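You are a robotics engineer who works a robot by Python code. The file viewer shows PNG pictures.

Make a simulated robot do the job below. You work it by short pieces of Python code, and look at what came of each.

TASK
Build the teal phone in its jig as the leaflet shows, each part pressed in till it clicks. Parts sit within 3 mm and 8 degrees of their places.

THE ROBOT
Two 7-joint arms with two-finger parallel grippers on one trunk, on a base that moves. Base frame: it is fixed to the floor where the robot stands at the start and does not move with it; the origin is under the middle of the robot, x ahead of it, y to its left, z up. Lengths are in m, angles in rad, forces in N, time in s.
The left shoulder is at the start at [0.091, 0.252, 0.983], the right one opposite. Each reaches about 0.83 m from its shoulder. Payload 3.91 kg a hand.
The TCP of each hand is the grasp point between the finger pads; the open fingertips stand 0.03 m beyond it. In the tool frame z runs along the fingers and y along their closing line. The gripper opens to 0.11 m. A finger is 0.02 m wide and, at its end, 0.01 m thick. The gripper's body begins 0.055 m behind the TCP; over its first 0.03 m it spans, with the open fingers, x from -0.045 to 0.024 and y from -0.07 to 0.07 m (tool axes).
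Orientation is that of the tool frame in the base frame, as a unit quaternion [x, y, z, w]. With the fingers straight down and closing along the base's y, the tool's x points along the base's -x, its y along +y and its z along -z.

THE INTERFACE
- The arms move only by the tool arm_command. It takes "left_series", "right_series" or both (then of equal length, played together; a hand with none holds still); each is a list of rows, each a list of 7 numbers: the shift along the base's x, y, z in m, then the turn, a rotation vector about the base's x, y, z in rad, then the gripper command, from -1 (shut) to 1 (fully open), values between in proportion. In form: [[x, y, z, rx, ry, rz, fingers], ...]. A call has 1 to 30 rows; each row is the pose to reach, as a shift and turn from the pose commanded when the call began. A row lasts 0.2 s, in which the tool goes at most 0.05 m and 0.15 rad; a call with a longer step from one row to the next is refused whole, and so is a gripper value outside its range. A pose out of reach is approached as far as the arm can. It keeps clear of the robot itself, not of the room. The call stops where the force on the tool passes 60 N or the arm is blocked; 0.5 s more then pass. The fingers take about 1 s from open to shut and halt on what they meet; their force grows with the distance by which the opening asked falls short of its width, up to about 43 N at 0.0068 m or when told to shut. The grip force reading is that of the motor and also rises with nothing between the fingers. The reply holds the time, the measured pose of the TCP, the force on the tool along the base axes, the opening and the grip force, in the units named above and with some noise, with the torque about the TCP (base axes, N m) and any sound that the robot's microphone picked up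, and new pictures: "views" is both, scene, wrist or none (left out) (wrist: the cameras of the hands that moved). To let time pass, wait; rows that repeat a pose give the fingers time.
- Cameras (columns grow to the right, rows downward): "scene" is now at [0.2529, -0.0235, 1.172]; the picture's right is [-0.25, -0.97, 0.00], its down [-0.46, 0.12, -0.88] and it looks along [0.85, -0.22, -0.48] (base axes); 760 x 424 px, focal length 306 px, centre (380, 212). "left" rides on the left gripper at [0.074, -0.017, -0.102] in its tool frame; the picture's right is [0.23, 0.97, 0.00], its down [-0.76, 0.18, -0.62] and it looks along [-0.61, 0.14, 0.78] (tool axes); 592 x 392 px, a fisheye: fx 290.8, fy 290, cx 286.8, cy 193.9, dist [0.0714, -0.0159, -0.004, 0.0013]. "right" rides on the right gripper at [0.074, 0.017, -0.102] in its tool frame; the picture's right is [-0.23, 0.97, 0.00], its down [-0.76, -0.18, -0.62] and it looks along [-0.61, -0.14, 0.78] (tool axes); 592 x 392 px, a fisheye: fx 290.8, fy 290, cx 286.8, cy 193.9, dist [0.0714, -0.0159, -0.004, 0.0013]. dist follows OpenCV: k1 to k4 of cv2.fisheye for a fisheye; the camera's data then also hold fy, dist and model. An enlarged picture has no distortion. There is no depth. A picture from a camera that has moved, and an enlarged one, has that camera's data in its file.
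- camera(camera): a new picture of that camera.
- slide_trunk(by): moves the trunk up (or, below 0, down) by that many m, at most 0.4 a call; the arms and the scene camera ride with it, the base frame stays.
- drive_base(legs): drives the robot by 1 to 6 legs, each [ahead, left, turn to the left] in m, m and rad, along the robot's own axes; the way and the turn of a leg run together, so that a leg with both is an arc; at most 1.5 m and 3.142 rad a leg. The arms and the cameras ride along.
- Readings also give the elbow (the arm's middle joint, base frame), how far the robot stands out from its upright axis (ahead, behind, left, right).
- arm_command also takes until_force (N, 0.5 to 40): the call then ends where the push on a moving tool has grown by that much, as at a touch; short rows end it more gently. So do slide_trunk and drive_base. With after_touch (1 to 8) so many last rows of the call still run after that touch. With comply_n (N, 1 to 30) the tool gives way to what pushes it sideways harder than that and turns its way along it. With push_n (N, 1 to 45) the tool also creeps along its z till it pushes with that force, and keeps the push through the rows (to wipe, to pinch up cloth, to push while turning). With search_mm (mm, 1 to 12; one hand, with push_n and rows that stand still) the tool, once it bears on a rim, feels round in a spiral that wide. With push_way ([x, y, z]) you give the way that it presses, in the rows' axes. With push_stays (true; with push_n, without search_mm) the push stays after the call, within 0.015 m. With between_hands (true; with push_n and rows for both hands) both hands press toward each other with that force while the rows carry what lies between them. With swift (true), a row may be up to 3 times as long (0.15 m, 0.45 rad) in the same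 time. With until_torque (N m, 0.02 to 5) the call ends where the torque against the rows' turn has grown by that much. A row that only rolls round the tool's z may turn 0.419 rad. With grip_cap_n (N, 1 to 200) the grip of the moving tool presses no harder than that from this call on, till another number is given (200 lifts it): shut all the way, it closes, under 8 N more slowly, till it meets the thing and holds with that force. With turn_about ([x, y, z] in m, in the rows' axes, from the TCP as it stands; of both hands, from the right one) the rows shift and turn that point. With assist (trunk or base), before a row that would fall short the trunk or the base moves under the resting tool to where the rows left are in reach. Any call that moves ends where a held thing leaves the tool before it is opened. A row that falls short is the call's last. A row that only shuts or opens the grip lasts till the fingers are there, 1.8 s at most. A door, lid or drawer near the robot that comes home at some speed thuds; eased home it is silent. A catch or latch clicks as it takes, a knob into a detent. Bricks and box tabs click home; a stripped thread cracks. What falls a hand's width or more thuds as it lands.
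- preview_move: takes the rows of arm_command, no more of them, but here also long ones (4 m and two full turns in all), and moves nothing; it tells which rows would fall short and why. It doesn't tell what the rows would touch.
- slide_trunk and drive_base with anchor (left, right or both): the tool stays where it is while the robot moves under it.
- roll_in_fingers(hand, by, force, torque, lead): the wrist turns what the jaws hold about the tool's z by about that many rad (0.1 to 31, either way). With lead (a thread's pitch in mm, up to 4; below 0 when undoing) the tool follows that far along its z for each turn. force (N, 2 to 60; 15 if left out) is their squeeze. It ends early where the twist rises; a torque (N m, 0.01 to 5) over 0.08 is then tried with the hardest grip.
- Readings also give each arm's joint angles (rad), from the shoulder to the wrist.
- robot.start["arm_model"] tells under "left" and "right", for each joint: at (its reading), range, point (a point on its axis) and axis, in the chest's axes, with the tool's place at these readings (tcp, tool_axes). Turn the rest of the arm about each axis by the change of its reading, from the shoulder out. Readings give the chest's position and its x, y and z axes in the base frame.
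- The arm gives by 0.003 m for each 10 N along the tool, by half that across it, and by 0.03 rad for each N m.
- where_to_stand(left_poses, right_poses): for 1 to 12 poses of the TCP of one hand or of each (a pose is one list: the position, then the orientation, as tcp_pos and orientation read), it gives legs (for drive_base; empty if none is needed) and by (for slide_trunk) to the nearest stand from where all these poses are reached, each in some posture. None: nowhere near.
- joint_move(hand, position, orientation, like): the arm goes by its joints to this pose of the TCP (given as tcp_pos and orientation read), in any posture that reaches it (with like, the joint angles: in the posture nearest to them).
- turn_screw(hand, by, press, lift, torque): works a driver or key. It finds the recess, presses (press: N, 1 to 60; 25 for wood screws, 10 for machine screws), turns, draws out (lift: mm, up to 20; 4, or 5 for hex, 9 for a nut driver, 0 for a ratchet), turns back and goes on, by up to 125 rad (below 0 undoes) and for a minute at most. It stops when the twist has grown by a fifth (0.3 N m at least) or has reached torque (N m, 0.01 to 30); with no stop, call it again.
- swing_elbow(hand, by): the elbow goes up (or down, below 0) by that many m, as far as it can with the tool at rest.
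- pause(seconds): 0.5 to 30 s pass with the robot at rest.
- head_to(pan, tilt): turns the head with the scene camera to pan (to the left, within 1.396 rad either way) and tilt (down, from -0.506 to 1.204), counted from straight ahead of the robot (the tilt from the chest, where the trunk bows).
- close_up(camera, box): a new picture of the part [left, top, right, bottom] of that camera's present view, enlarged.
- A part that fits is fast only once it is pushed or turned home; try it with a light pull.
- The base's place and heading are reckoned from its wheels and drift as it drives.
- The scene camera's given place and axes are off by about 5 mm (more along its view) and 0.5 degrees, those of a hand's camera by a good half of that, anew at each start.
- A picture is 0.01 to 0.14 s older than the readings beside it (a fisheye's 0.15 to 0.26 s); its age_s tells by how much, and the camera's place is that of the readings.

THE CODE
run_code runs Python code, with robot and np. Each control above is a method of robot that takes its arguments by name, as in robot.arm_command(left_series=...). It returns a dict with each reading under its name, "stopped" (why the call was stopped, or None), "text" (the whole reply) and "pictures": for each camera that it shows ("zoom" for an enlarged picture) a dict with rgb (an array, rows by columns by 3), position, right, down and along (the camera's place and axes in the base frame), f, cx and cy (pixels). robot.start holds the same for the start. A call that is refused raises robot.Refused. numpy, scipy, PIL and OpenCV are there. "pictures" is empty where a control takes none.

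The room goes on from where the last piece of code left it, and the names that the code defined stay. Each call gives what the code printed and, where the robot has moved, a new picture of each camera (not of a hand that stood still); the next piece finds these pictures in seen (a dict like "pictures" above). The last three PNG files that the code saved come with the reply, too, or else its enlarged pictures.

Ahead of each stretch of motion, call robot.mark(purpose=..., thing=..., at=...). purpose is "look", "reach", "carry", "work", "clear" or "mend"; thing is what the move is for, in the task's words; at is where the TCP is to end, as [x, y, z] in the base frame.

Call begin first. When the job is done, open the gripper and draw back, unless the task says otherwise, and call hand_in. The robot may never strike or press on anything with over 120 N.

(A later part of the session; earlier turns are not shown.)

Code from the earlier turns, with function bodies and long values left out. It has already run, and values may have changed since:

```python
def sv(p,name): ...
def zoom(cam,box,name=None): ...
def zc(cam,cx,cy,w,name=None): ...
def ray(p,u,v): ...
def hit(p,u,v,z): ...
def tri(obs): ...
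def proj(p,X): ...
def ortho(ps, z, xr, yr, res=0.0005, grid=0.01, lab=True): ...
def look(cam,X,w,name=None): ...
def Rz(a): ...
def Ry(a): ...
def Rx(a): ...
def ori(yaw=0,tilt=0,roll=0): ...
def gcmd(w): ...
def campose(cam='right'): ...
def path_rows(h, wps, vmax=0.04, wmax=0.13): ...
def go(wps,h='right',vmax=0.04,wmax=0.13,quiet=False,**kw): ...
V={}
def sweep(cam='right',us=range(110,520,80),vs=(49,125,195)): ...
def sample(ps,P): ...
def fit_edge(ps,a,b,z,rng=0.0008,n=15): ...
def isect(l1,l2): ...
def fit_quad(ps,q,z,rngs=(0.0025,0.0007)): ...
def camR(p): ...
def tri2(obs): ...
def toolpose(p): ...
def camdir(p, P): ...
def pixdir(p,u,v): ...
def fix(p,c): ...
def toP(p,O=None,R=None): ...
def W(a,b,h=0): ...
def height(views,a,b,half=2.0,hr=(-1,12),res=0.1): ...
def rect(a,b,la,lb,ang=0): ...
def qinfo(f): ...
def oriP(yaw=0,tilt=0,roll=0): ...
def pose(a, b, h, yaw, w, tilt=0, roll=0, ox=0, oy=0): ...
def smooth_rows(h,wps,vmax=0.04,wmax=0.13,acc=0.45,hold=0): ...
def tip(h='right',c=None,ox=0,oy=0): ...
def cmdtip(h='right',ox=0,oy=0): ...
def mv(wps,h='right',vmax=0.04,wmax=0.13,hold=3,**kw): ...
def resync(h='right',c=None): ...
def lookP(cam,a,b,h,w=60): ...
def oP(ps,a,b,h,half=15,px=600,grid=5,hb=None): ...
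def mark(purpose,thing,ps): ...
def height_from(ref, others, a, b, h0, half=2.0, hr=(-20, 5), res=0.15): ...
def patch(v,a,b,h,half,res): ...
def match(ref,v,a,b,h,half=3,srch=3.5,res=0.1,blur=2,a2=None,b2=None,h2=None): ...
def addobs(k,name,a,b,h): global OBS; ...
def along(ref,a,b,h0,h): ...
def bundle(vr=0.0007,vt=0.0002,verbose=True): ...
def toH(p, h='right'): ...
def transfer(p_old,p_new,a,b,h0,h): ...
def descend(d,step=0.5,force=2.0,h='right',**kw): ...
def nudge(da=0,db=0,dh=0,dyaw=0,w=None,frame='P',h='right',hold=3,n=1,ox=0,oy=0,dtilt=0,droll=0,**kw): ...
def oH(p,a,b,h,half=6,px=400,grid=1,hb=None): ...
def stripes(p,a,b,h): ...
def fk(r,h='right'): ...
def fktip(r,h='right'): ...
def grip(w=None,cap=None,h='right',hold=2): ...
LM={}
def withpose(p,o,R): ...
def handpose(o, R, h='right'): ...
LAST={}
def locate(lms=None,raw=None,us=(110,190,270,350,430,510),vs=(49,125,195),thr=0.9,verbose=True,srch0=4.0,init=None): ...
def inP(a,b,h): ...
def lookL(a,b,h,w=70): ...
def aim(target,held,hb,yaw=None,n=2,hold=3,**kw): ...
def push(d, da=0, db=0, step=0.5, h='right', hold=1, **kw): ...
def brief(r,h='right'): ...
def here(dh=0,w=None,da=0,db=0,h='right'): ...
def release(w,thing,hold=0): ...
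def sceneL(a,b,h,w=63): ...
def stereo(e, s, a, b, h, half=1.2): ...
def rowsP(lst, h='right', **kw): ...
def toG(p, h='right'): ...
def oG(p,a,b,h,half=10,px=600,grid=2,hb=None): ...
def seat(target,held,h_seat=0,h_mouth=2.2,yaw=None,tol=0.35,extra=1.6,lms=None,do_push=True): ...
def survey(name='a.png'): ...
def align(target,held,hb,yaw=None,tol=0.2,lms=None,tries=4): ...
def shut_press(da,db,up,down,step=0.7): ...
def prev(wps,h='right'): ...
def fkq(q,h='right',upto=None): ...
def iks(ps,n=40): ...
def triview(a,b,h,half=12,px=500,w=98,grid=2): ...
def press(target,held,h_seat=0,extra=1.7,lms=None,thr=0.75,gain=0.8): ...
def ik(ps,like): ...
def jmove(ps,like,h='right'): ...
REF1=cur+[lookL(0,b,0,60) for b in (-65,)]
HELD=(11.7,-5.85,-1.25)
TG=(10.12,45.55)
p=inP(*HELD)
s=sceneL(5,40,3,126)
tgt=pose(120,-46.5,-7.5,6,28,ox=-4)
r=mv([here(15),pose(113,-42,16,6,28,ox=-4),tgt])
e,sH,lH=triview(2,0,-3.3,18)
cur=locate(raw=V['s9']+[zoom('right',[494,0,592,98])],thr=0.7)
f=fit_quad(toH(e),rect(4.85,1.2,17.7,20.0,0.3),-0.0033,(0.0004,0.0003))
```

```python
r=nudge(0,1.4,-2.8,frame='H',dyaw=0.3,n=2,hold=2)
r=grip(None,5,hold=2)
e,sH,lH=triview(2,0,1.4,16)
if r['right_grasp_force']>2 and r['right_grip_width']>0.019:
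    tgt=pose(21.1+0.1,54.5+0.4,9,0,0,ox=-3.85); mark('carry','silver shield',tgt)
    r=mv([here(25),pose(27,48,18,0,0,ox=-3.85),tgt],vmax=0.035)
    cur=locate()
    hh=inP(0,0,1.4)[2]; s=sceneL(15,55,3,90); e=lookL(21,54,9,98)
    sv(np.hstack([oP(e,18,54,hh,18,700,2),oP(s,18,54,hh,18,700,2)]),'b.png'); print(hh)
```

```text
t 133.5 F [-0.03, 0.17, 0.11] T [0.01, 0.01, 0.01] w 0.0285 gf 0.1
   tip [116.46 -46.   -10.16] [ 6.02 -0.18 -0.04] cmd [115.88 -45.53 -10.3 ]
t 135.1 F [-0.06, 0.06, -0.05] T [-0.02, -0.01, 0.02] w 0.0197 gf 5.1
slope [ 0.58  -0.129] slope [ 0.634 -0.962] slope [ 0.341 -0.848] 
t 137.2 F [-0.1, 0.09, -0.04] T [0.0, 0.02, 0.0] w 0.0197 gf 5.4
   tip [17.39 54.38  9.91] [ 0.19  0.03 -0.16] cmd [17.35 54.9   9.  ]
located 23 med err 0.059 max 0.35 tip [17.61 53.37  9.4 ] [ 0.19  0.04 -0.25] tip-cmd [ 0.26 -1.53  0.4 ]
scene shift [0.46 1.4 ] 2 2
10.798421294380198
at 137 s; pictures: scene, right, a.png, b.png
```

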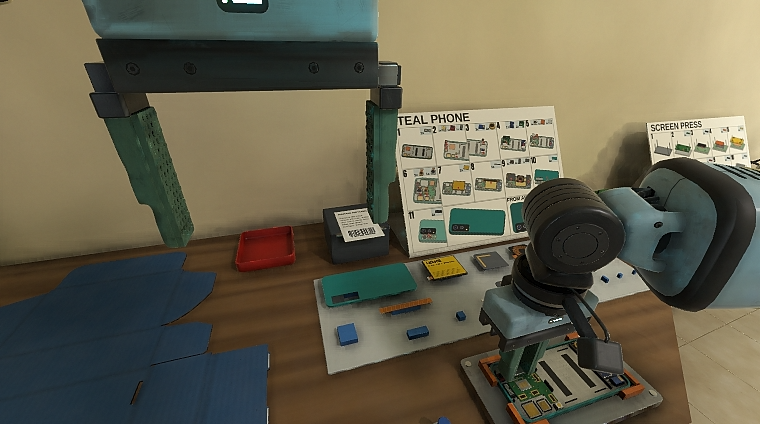

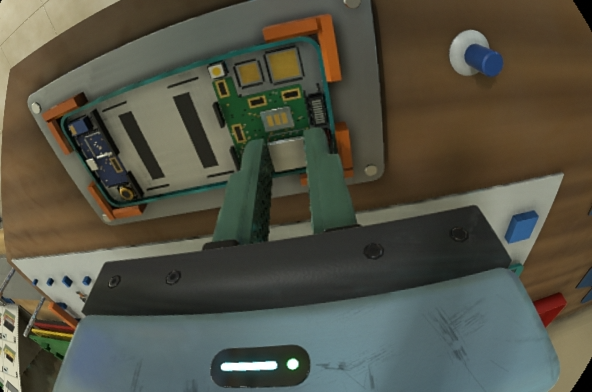

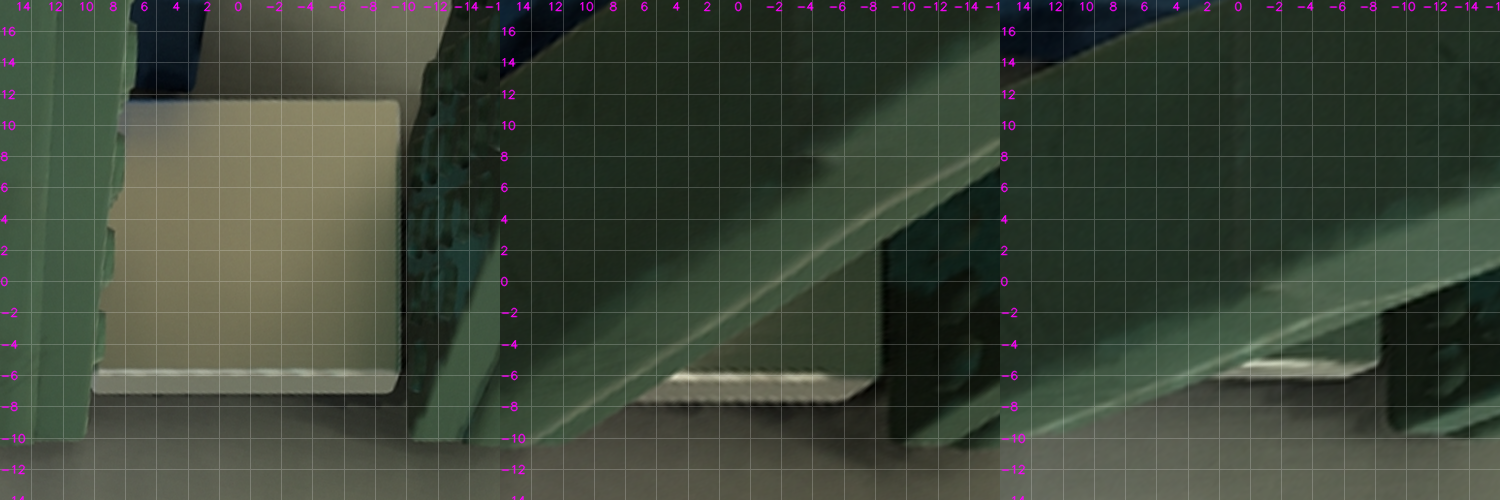

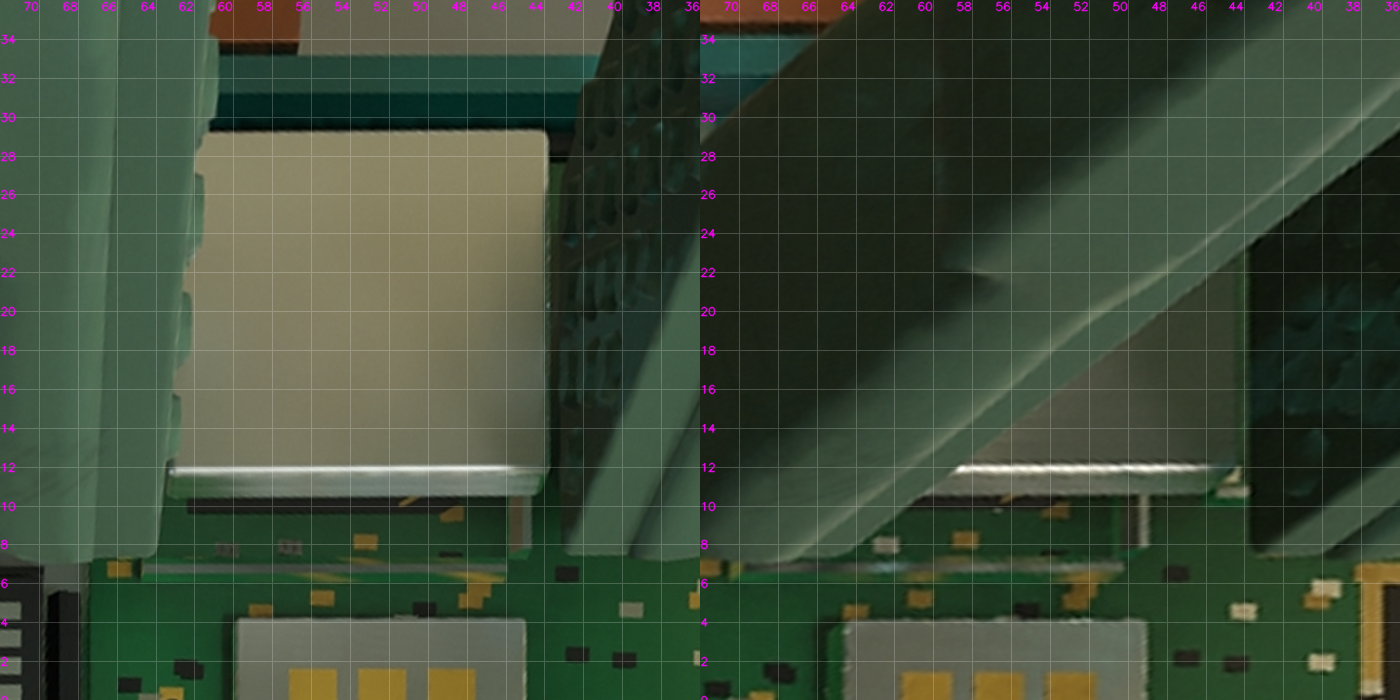

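```python
HELD=(3.4,0,-2.0); TG=(21.05,54.4)
ok=align(TG,HELD,3.25,tol=0.42,tries=2)
if ok: grip(23.5,hold=3)
s=sceneL(15,55,3,90); e=lookL(21,54,5,98)
sv(np.hstack([oP(e,20,54,5,16,700,2),oP(s,20,54,5,16,700,2)]),'b.png')
```

```text
step [ 0.04  1.03 -4.15] 0
t 138.3 F [0.4, 0.41, 1.13] T [0.05, -0.02, 0.02] w 0.0197 gf 5.7
   tip [17.79 55.86  4.66] [ 0.18  0.05 -0.11] cmd [17.39 55.93  4.85]
located 22 med err 0.049 max 0.43 tip [17.98 54.11  4.78] [ 0.2   0.04 -0.07] tip-cmd [ 0.59 -1.82 -0.07]
part [21.38 54.12  2.78]
t 139.3 F [0.36, -0.56, 1.2] T [0.05, -0.02, -0.03] w 0.0235 gf 0.1
scene shift [0.58 1.26] 1 1
at 139 s; pictures: scene, right, b.png
```

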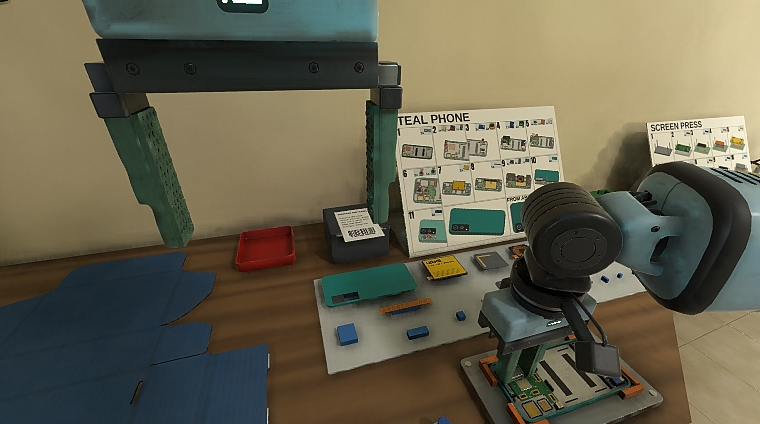

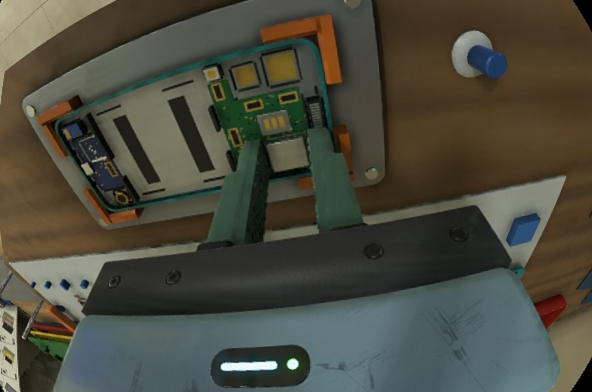

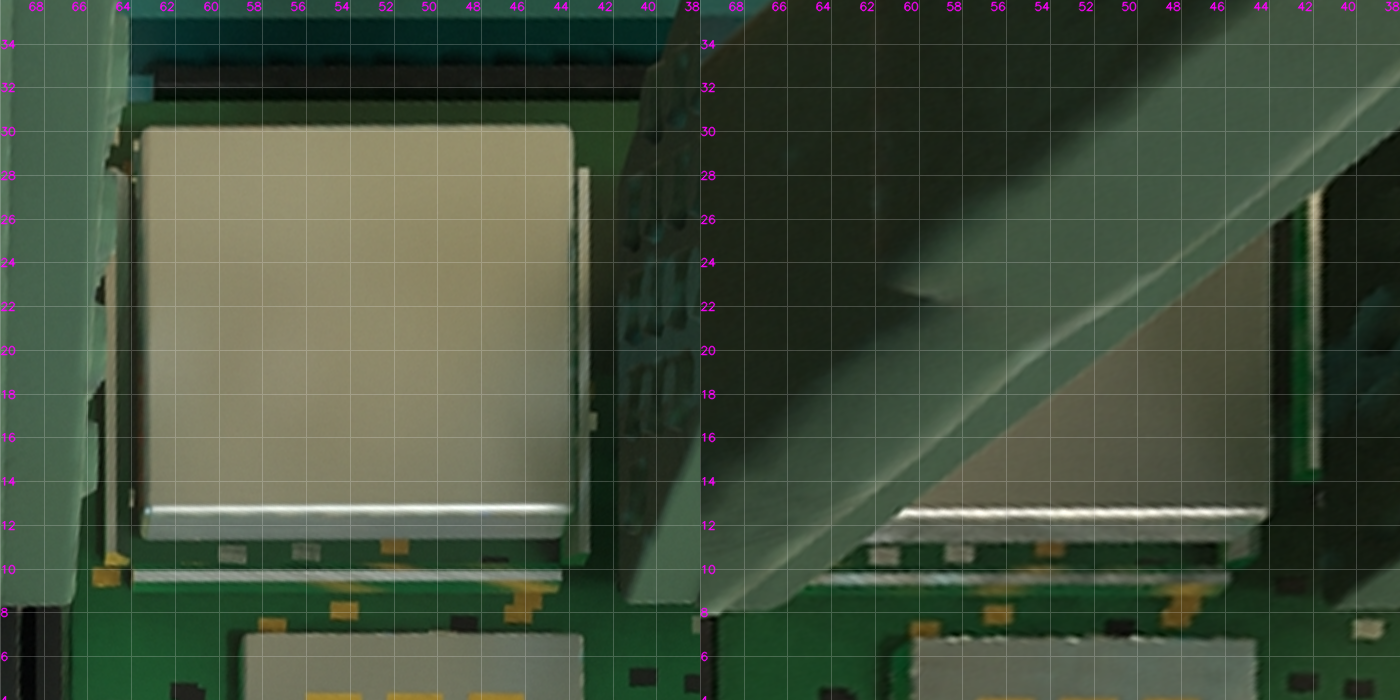

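```python
mark('work','silver shield',pose(19,54.4,3.6,0,0))
r=shut_press(1.0,0,1.8,2.9)
def heard(r): return 'snap' in r['text'] or 'click' in r['text']
if heard(r):
    cur=locate(); REF2=cur
    sv(ortho(cur,0.001,(-0.04,0.04),(-0.085,0.085),res=0.00013),'b.png')
    tgt=pose(135.5,-79,3,0,19,ox=-2); mark('reach','orange shield',tgt)
    r=mv([here(16),pose(128,-72,17,0,19,ox=-2),tgt]); print(fktip(r))
    e,sH,lH=triview(0,-3,-4,16)
```

```text
t 143.2 F [-0.31, -0.27, 4.73] T [-0.01, 0.05, 0.0] w 0.0001 gf 0.1
   > heard: snap
   fk [17.67 55.54  4.33] [ 0.15 -0.09 -0.06] cmd [18.39 55.93  1.95]
located 22 med err 0.038 max 0.44 tip [18.37 54.63  4.08] [ 0.22 -0.07 -0.01] tip-cmd [-0.02 -1.3   2.13]
t 145.7 F [0.42, 0.16, 0.08] T [0.0, -0.03, -0.01] w 0.0191 gf 0.0
   tip [134.66 -78.3    3.45] [ 0.25 -0.13  0.04] cmd [133.5 -79.    3. ]
(array([133.84, -80.4 ,   3.98]), array([ 0.1 , -0.35,  0.07]))
slope [ 0.544 -0.146] slope [ 0.795 -1.004] slope [ 0.48  -0.912]
at 146 s; pictures: scene, right, b.png, a.png
```

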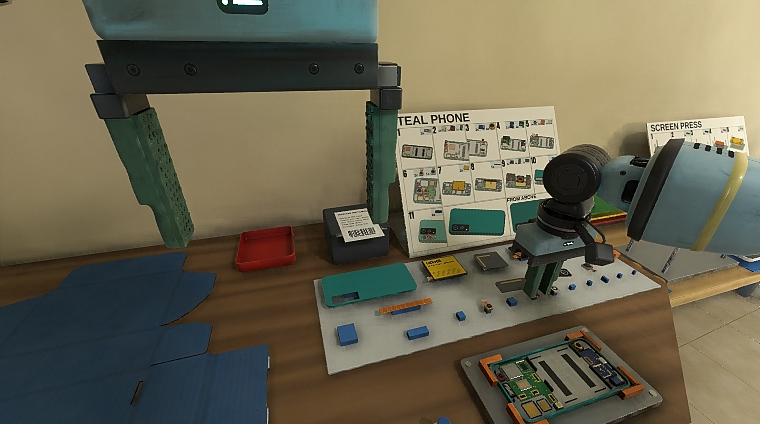

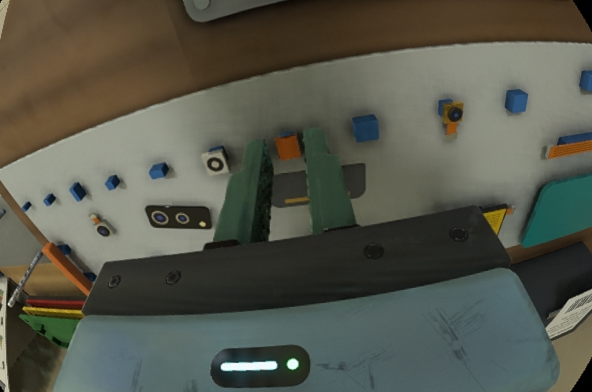

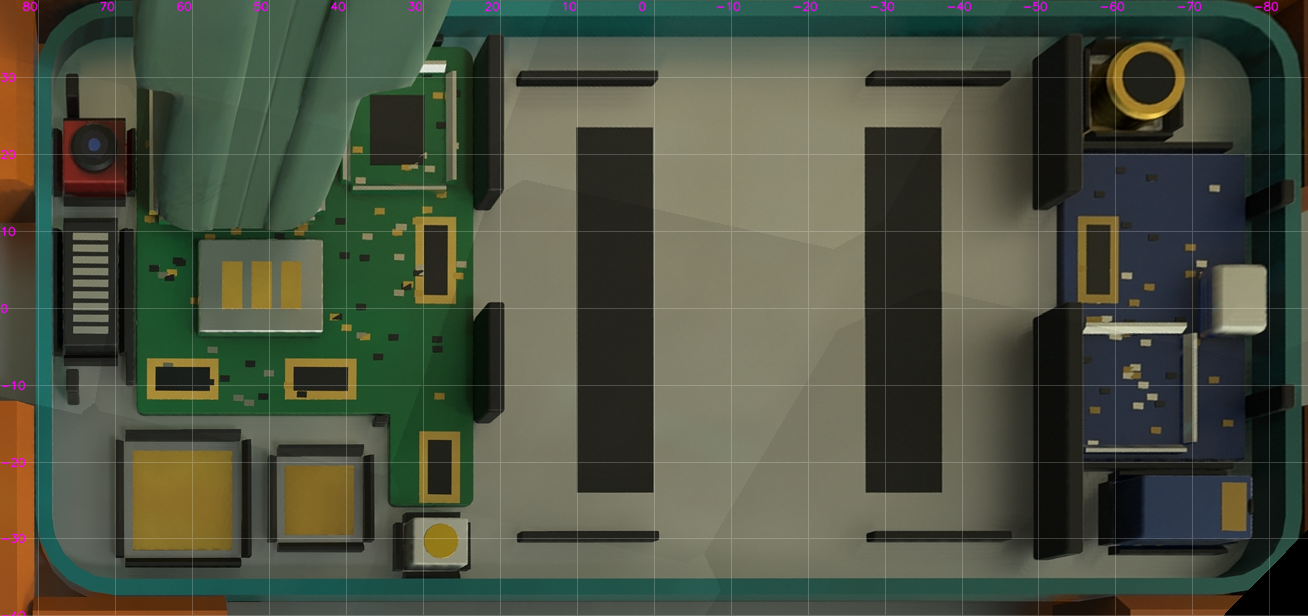

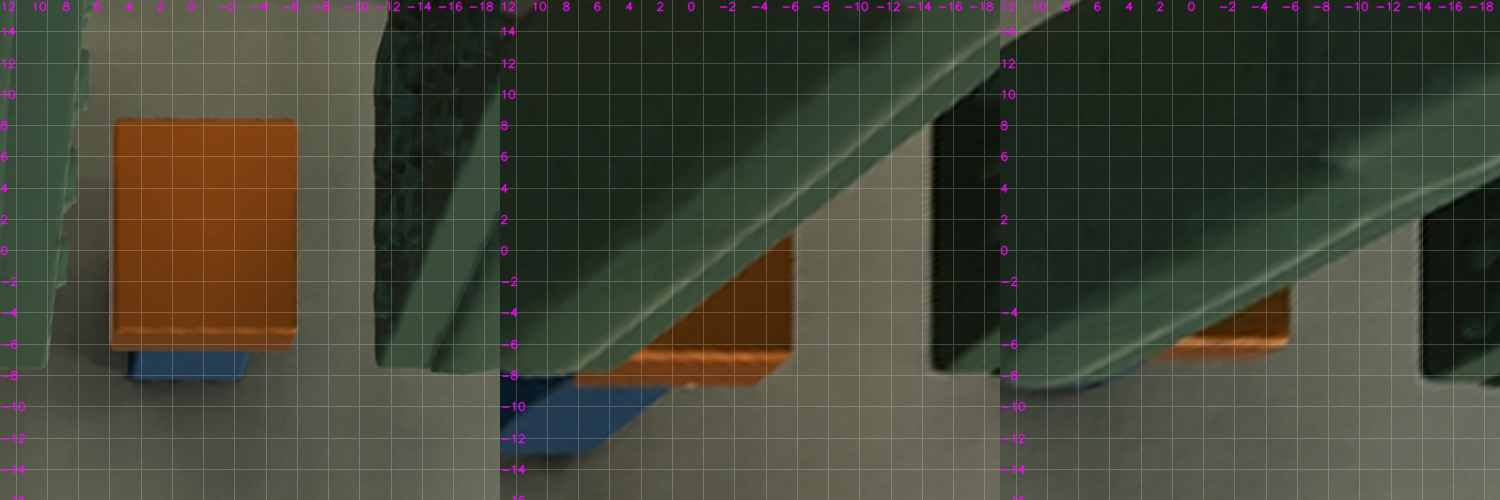

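```python
for nm,a,b in (('mb0',-7,65.3),('mb1',-11.3,57.2),('mb2',-7,47.5),('mb3',-11.3,39.2),('mb4',-16.4,30),('mb5',-24.6,25.8),('mb6',11.3,26.3),('mb7',1.2,30.4)): LM[nm]=(REF2,a,b,1.05,1.6)
r=rowsP([(0,0,-2.5,None),(0,0,-4.8,None),(0,0,-5.8,None),(0,0,-5.8,None),(0,0,-5.8,None)])
r=grip(None,5,hold=2)
e,sH,lH=triview(0,0,1.5,12)
if r['right_grasp_force']>2 and r['right_grip_width']>0.011:
    tgt=pose(23.1-0.3,33.4+1.4,9,-0.2,0,ox=-1.7); mark('carry','orange shield',tgt)
    r=mv([here(19),pose(29,27,18,0,0,ox=-1.7),tgt],vmax=0.035)
    cur=locate()
    hh=inP(0,0,1.5)[2]; s=sceneL(15,45,3,100); e=lookL(23,33,9,98)
    sv(np.hstack([oP(e,21,33,hh,14,700,2),oP(s,21,33,hh,14,700,2)]),'b.png'); print(hh)
```

```text
t 146.8 F [-0.16, -0.08, -0.46] T [-0.02, 0.02, -0.04] w 0.0191 gf 0.1
   fk [133.36 -79.15  -3.43] [ 0.21 -0.08  0.04] cmd [133.5 -79.   -2.8]
t 148.9 F [-0.1, -0.11, 0.19] T [0.0, -0.01, -0.03] w 0.0114 gf 5.8
slope [ 0.566 -0.129] slope [ 0.792 -0.996] slope [ 0.478 -0.904] 
t 151.3 F [-0.05, 0.17, 0.01] T [-0.02, 0.01, -0.05] w 0.0115 gf 5.9
   tip [22.2  33.64  8.75] [-0.34  0.28 -0.02] cmd [21.1  34.81  9.  ]
located 31 med err 0.042 max 0.34 tip [21.25 32.62  8.46] [-0.25  0.31  0.04] tip-cmd [ 0.15 -2.19 -0.54]
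scene shift [0.59 1.24] 5 6
9.960040570230221
at 151 s; pictures: scene, right, a.png, b.png
```

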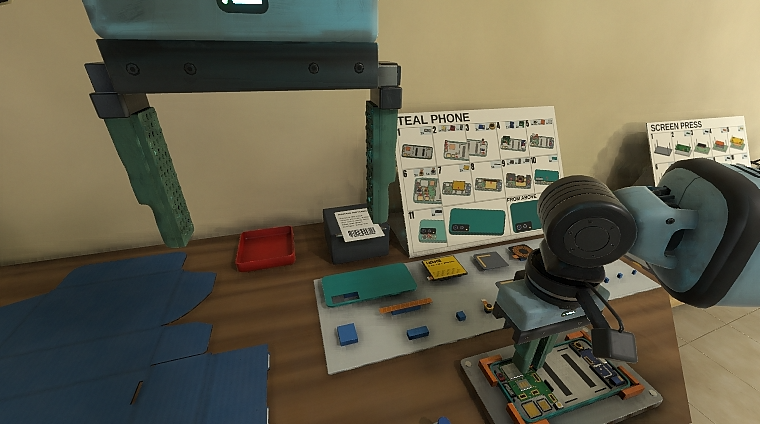

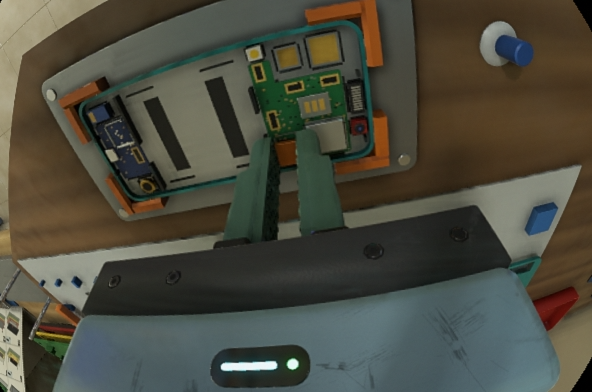

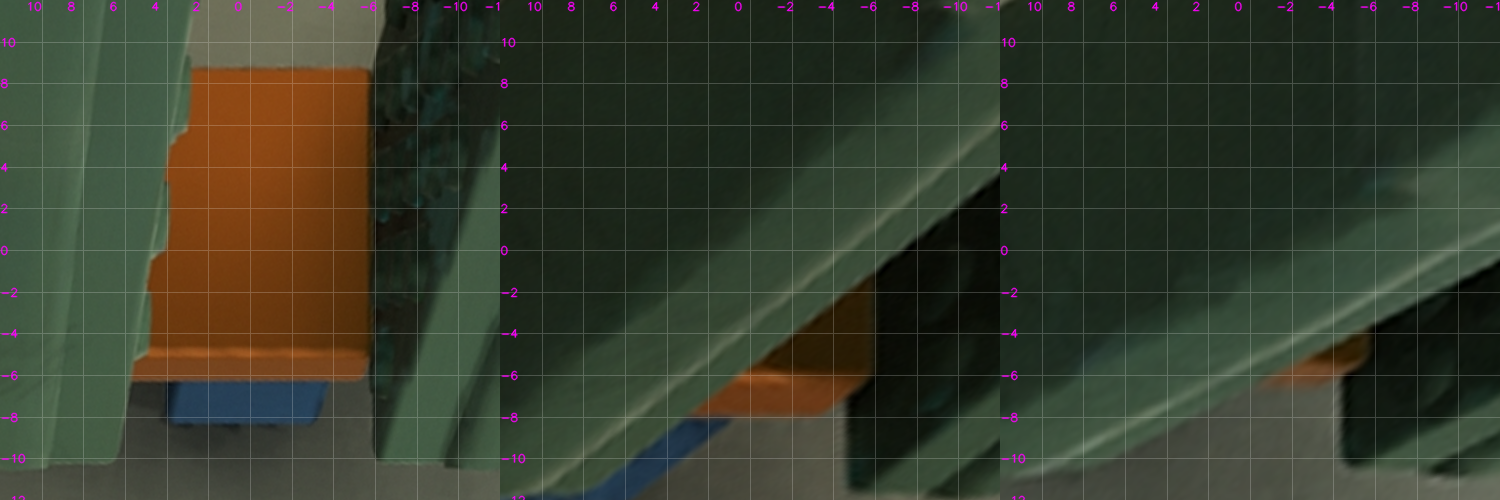

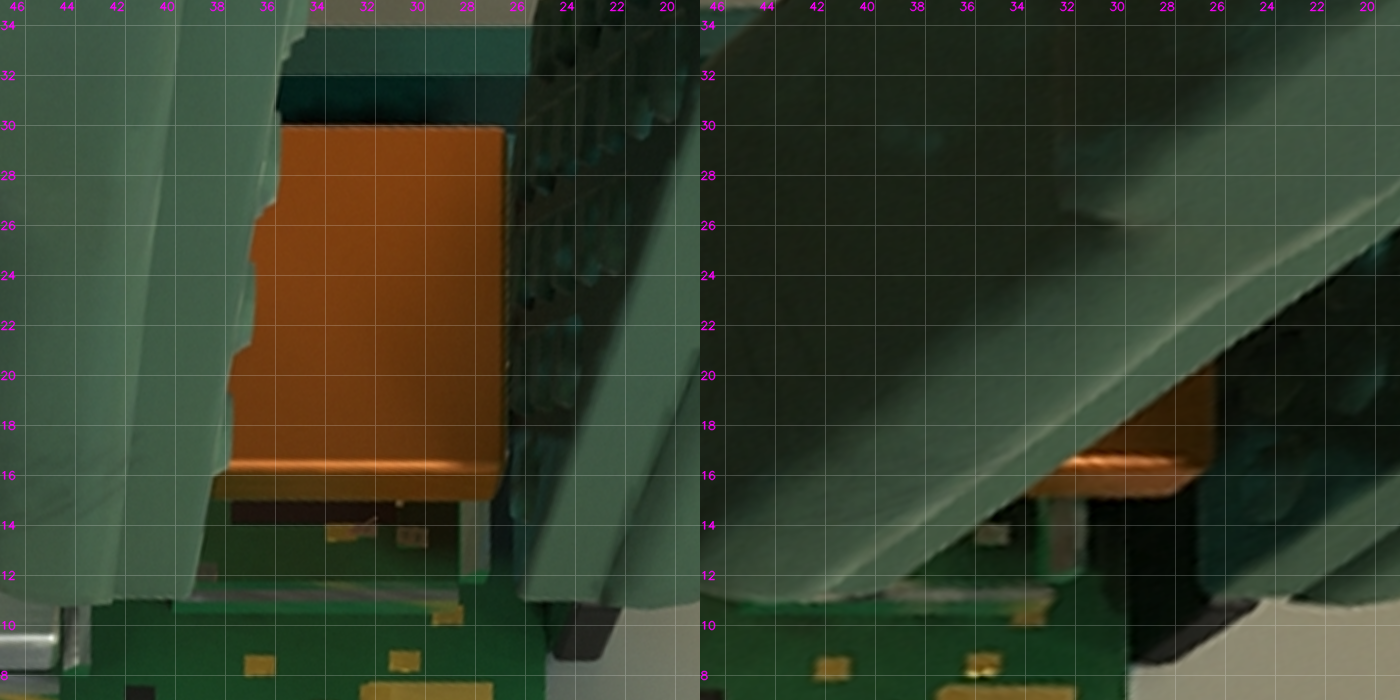

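```python
HELD=(1.6,0,-0.9); TG=(23.1,33.4)
ok=align(TG,HELD,4.45,tol=0.45,tries=2)
if ok: grip(15.3,hold=3)
s=sceneL(15,45,3,100); e=lookL(23,33,5,98)
sv(np.hstack([oP(e,22,33,5.2,12,600,2),oP(s,22,33,5.2,12,600,2)]),'b.png')
```

```text
step [ 0.25  0.78 -3.1 ] 0
t 152.4 F [-0.01, 0.1, 0.06] T [-0.04, -0.02, 0.02] w 0.0115 gf 6.3
   tip [21.55 35.68  6.24] [-0.28  0.22 -0.1 ] cmd [21.35 35.59  5.9 ]
located 33 med err 0.047 max 0.34 tip [21.65 34.16  5.91] [-0.24  0.32  0.05] tip-cmd [ 0.3  -1.43  0.01]
part [23.25 34.15  5.  ]
step [-0.15 -0.75 -0.55] 0
t 153.3 F [0.46, 0.78, 1.44] T [-0.01, -0.04, -0.01] w 0.0115 gf 5.6
   tip [22.96 34.02  5.47] [-0.27  0.18 -0.02] cmd [21.2  34.83  5.35]
located 32 med err 0.042 max 0.34 tip [21.7  34.02  5.02] [-0.25  0.19  0.01] tip-cmd [ 0.5  -0.81 -0.33]
part [23.29 34.01  4.11]
scene shift [0.31 1.24] 2 6
at 153 s; pictures: scene, right, b.png
```

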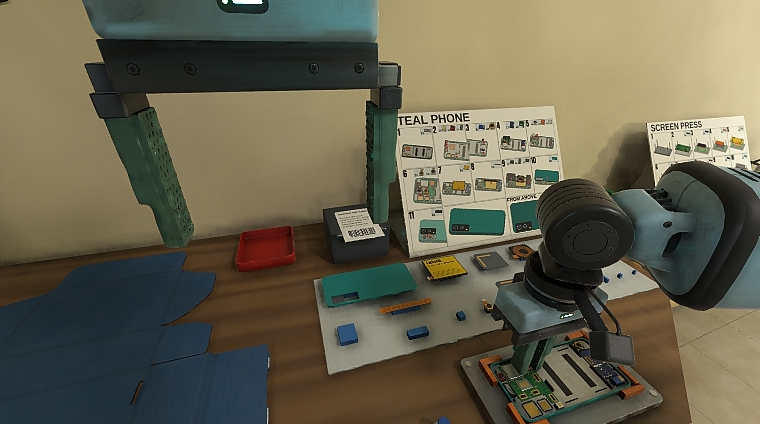

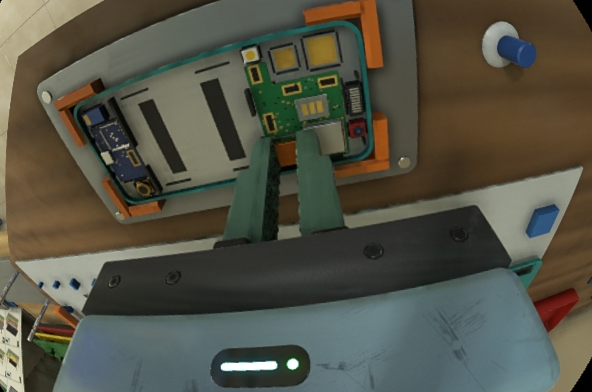

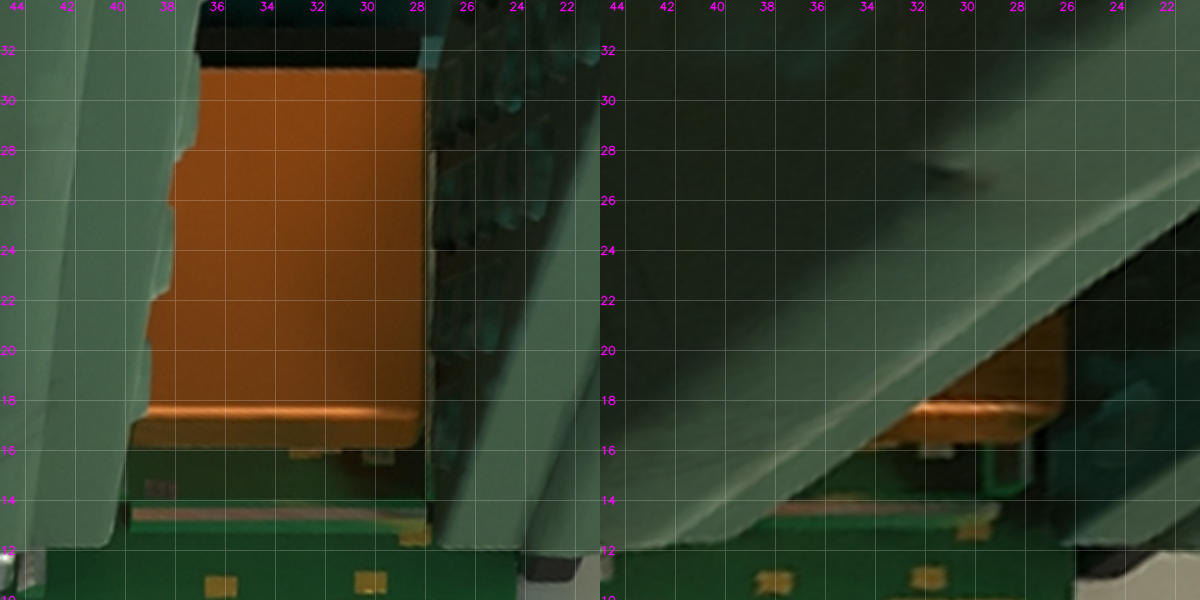

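```python
nudge(-0.1,-0.15,0.45); locate(); p=inP(*HELD); print(p)
if np.abs(p[:2]-TG).max()<0.55: grip(15.3,hold=3)
s=sceneL(15,45,3,100); e=lookL(23,33,5,98)
sv(np.hstack([oP(e,22,33,5.2,12,600,2),oP(s,22,33,5.2,12,600,2)]),'b.png')
sv(np.hstack([oP(REF1,-10,-62,1,12,600,1),oP(REF1,-10,-62,2.3,12,600,1)]),'c.png')
```

```text
t 154.2 F [0.24, 1.08, 1.5] T [0.01, -0.04, 0.01] w 0.0114 gf 5.7
   tip [22.95 34.02  5.46] [-0.27  0.19 -0.02] cmd [21.1  34.68  5.8 ]
located 32 med err 0.04 max 0.35 tip [21.7  33.96  4.93] [-0.25  0.2  -0.04] tip-cmd [ 0.6  -0.72 -0.87]
[23.3016 33.9557  4.0235]
scene shift [0.34 1.25] 2 6
at 154 s; pictures: scene, b.png, c.png
```

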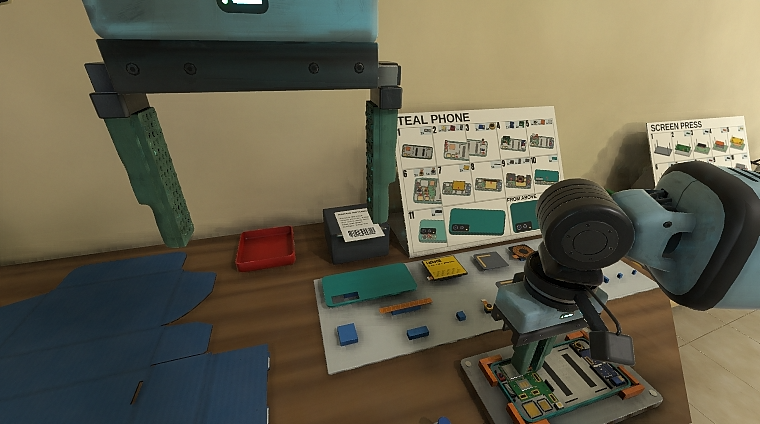

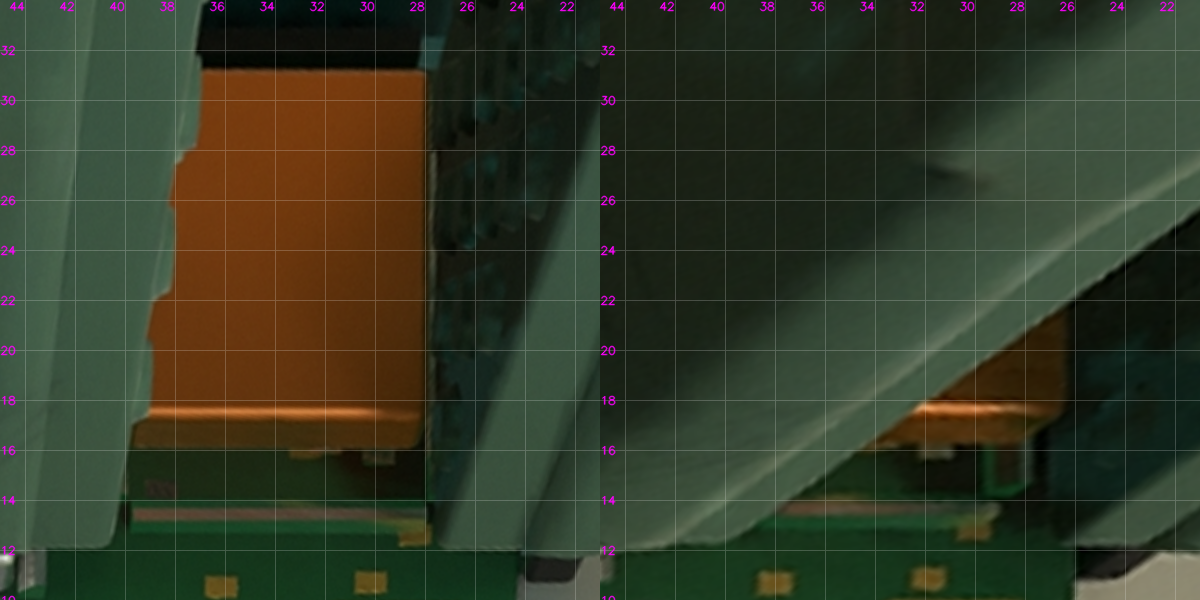

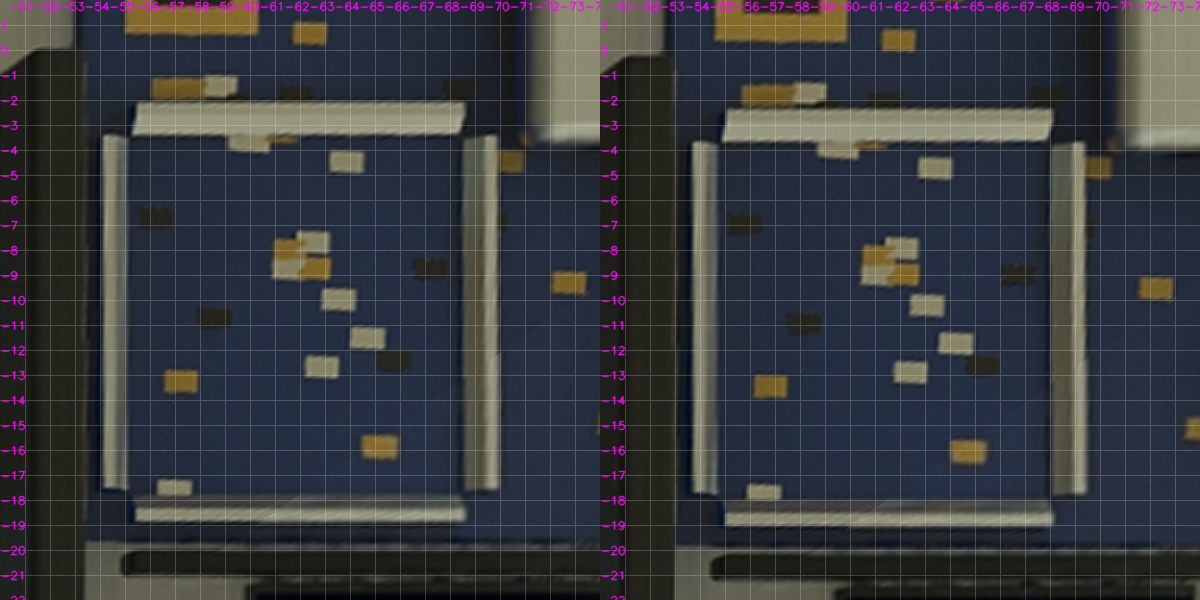

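```python
grip(15.3,hold=3); locate()
s=sceneL(15,45,3,100); e=lookL(23,33,5,98)
sv(np.hstack([oP(e,22,33,5.2,12,600,2),oP(s,22,33,5.2,12,600,2)]),'b.png')
```

```text
t 155.2 F [-0.08, 0.05, 1.01] T [0.01, 0.04, -0.02] w 0.0155 gf 0.2
located 30 med err 0.04 max 0.36 tip [20.6  33.32  5.13] [-0.31  0.28  0.  ] tip-cmd [-0.5  -1.36 -0.67]
scene shift [0.46 1.44] 4 5
at 155 s; pictures: scene, right, b.png
```

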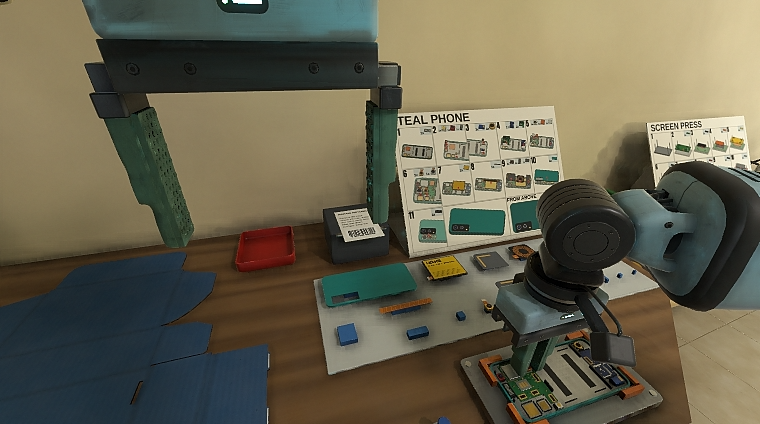

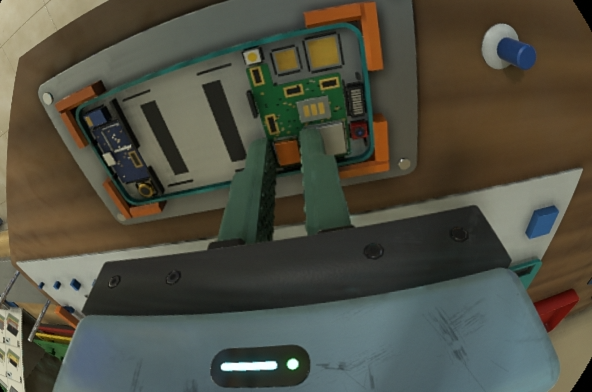

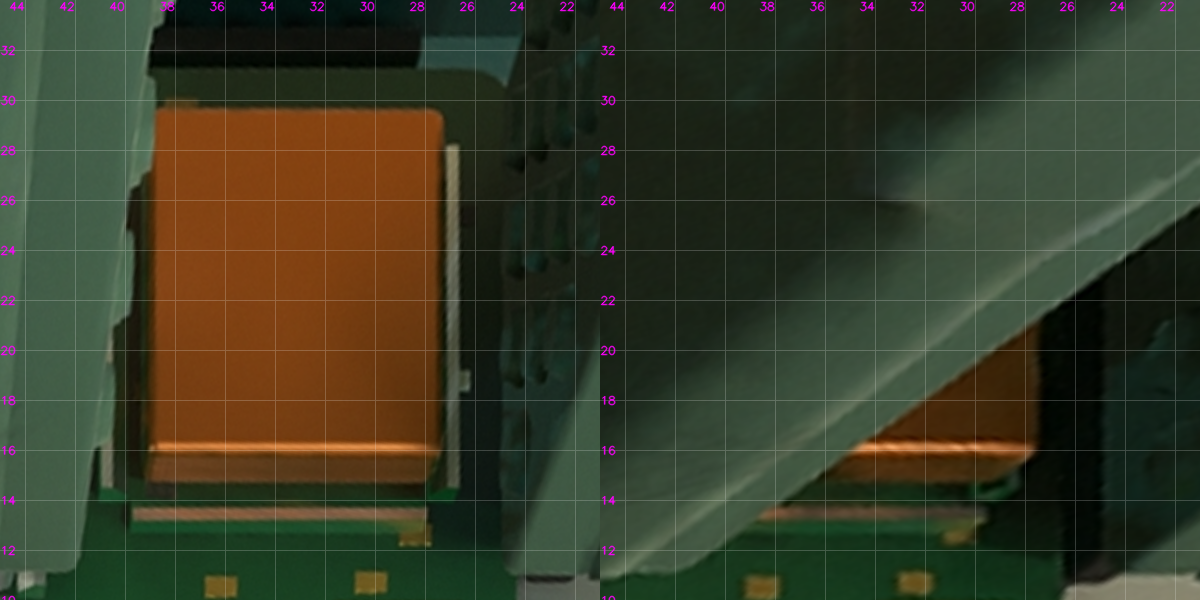

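```python
mark('work','orange shield',pose(21,34.5,3.8,0,0))
r=shut_press(0,1.2,1.5,3.9)
if heard(r):
    tgt=pose(135,-121,3.5,0,20,ox=0); mark('reach','loudspeaker',tgt)
    r=mv([here(16),pose(128,-113,17,0,20),tgt]); print(fktip(r))
    e,sH,lH=triview(0,-3,-4,16)
```

```text
t 158.5 F [-0.43, -0.67, 5.17] T [-0.03, -0.04, 0.0] w 0.0 gf 33.3
   > heard: snap
   fk [21.43 34.92  4.32] [-0.31  0.06 -0.04] cmd [21.1  35.88  1.9 ]
t 161.0 F [-0.1, 0.15, -0.23] T [0.03, 0.02, -0.03] w 0.0195 gf 0.1
   tip [ 135.67 -121.88    3.7 ] [ 0.26  0.16 -0.03] cmd [ 135.  -121.     3.5]
(array([ 135.72, -120.31,    3.89]), array([ 0.23, -0.  , -0.07]))
slope [ 0.544 -0.146] slope [ 0.807 -1.127] slope [ 0.488 -1.019]
at 161 s; pictures: scene, right, a.png
```

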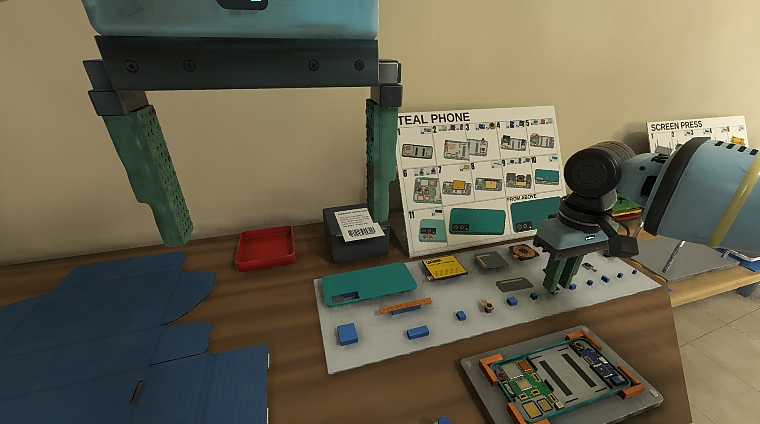

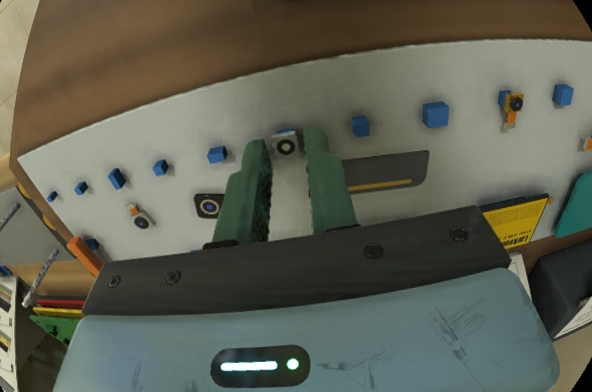

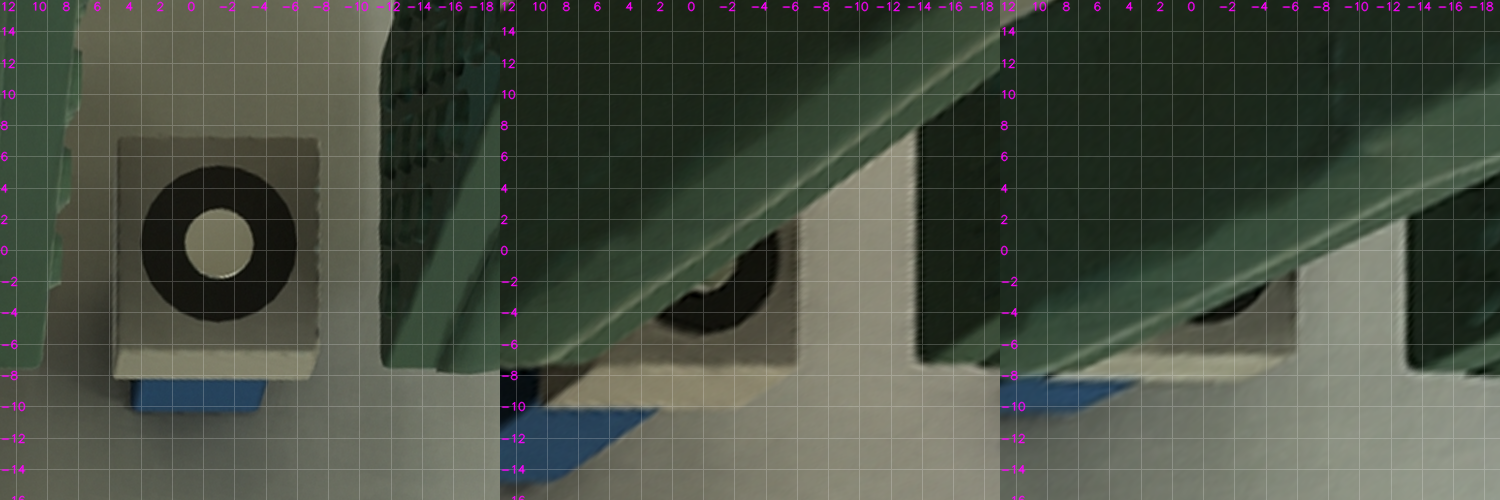

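```python
V['s10']=sweep(us=(49,110,190,350,430,510),vs=(125,195,250))
r=rowsP([(0,-0.9,-2.2,None),(0,-0.9,-4,None)]+[(0,-0.9,-4.8,None)]*3)
r=grip(None,5,hold=2)
e,sH,lH=triview(0,0,1.4,12)
if r['right_grasp_force']>2 and r['right_grip_width']>0.012:
    tgt=pose(-10.5,-61.85+1.0,9,-0.1,0,ox=-0.2); mark('carry','loudspeaker',tgt)
    r=mv([here(19),pose(-3,-66,18,0,0),tgt],vmax=0.035)
    cur=locate()
    hh=inP(0,0,1.4)[2]; s=sceneL(-10,-50,3,100); e=lookL(-10,-62,9,98)
    sv(np.hstack([oP(e,-12,-62,hh,14,700,2),oP(s,-12,-62,hh,14,700,2)]),'b.png'); print(hh)
```

```text
t 162.1 F [0.59, -0.28, -0.2] T [-0.02, -0.01, -0.02] w 0.0195 gf 0.1
   fk [ 134.92 -121.51   -1.85] [ 0.29  0.1  -0.14] cmd [ 135.  -121.9   -1.3]
t 163.5 F [0.04, 0.06, -0.02] T [0.02, -0.01, -0.02] w 0.0126 gf 7.7
slope [ 0.565 -0.129] slope [ 0.809 -1.122] slope [ 0.49  -1.014] 
t 165.8 F [0.08, 0.02, -0.33] T [-0.04, 0.01, -0.02] w 0.0126 gf 7.6
   tip [ -9.69 -60.4    8.18] [ 0.28  0.11 -0.09] cmd [-10.7  -60.85   9.  ]
located 20 med err 0.067 max 0.26 tip [-10.49 -62.17   8.5 ] [ 0.13  0.03 -0.12] tip-cmd [ 0.21 -1.32 -0.5 ]
scene shift [0.47 1.43] 8 10
9.902085742555272
at 166 s; pictures: scene, right, a.png, b.png
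```

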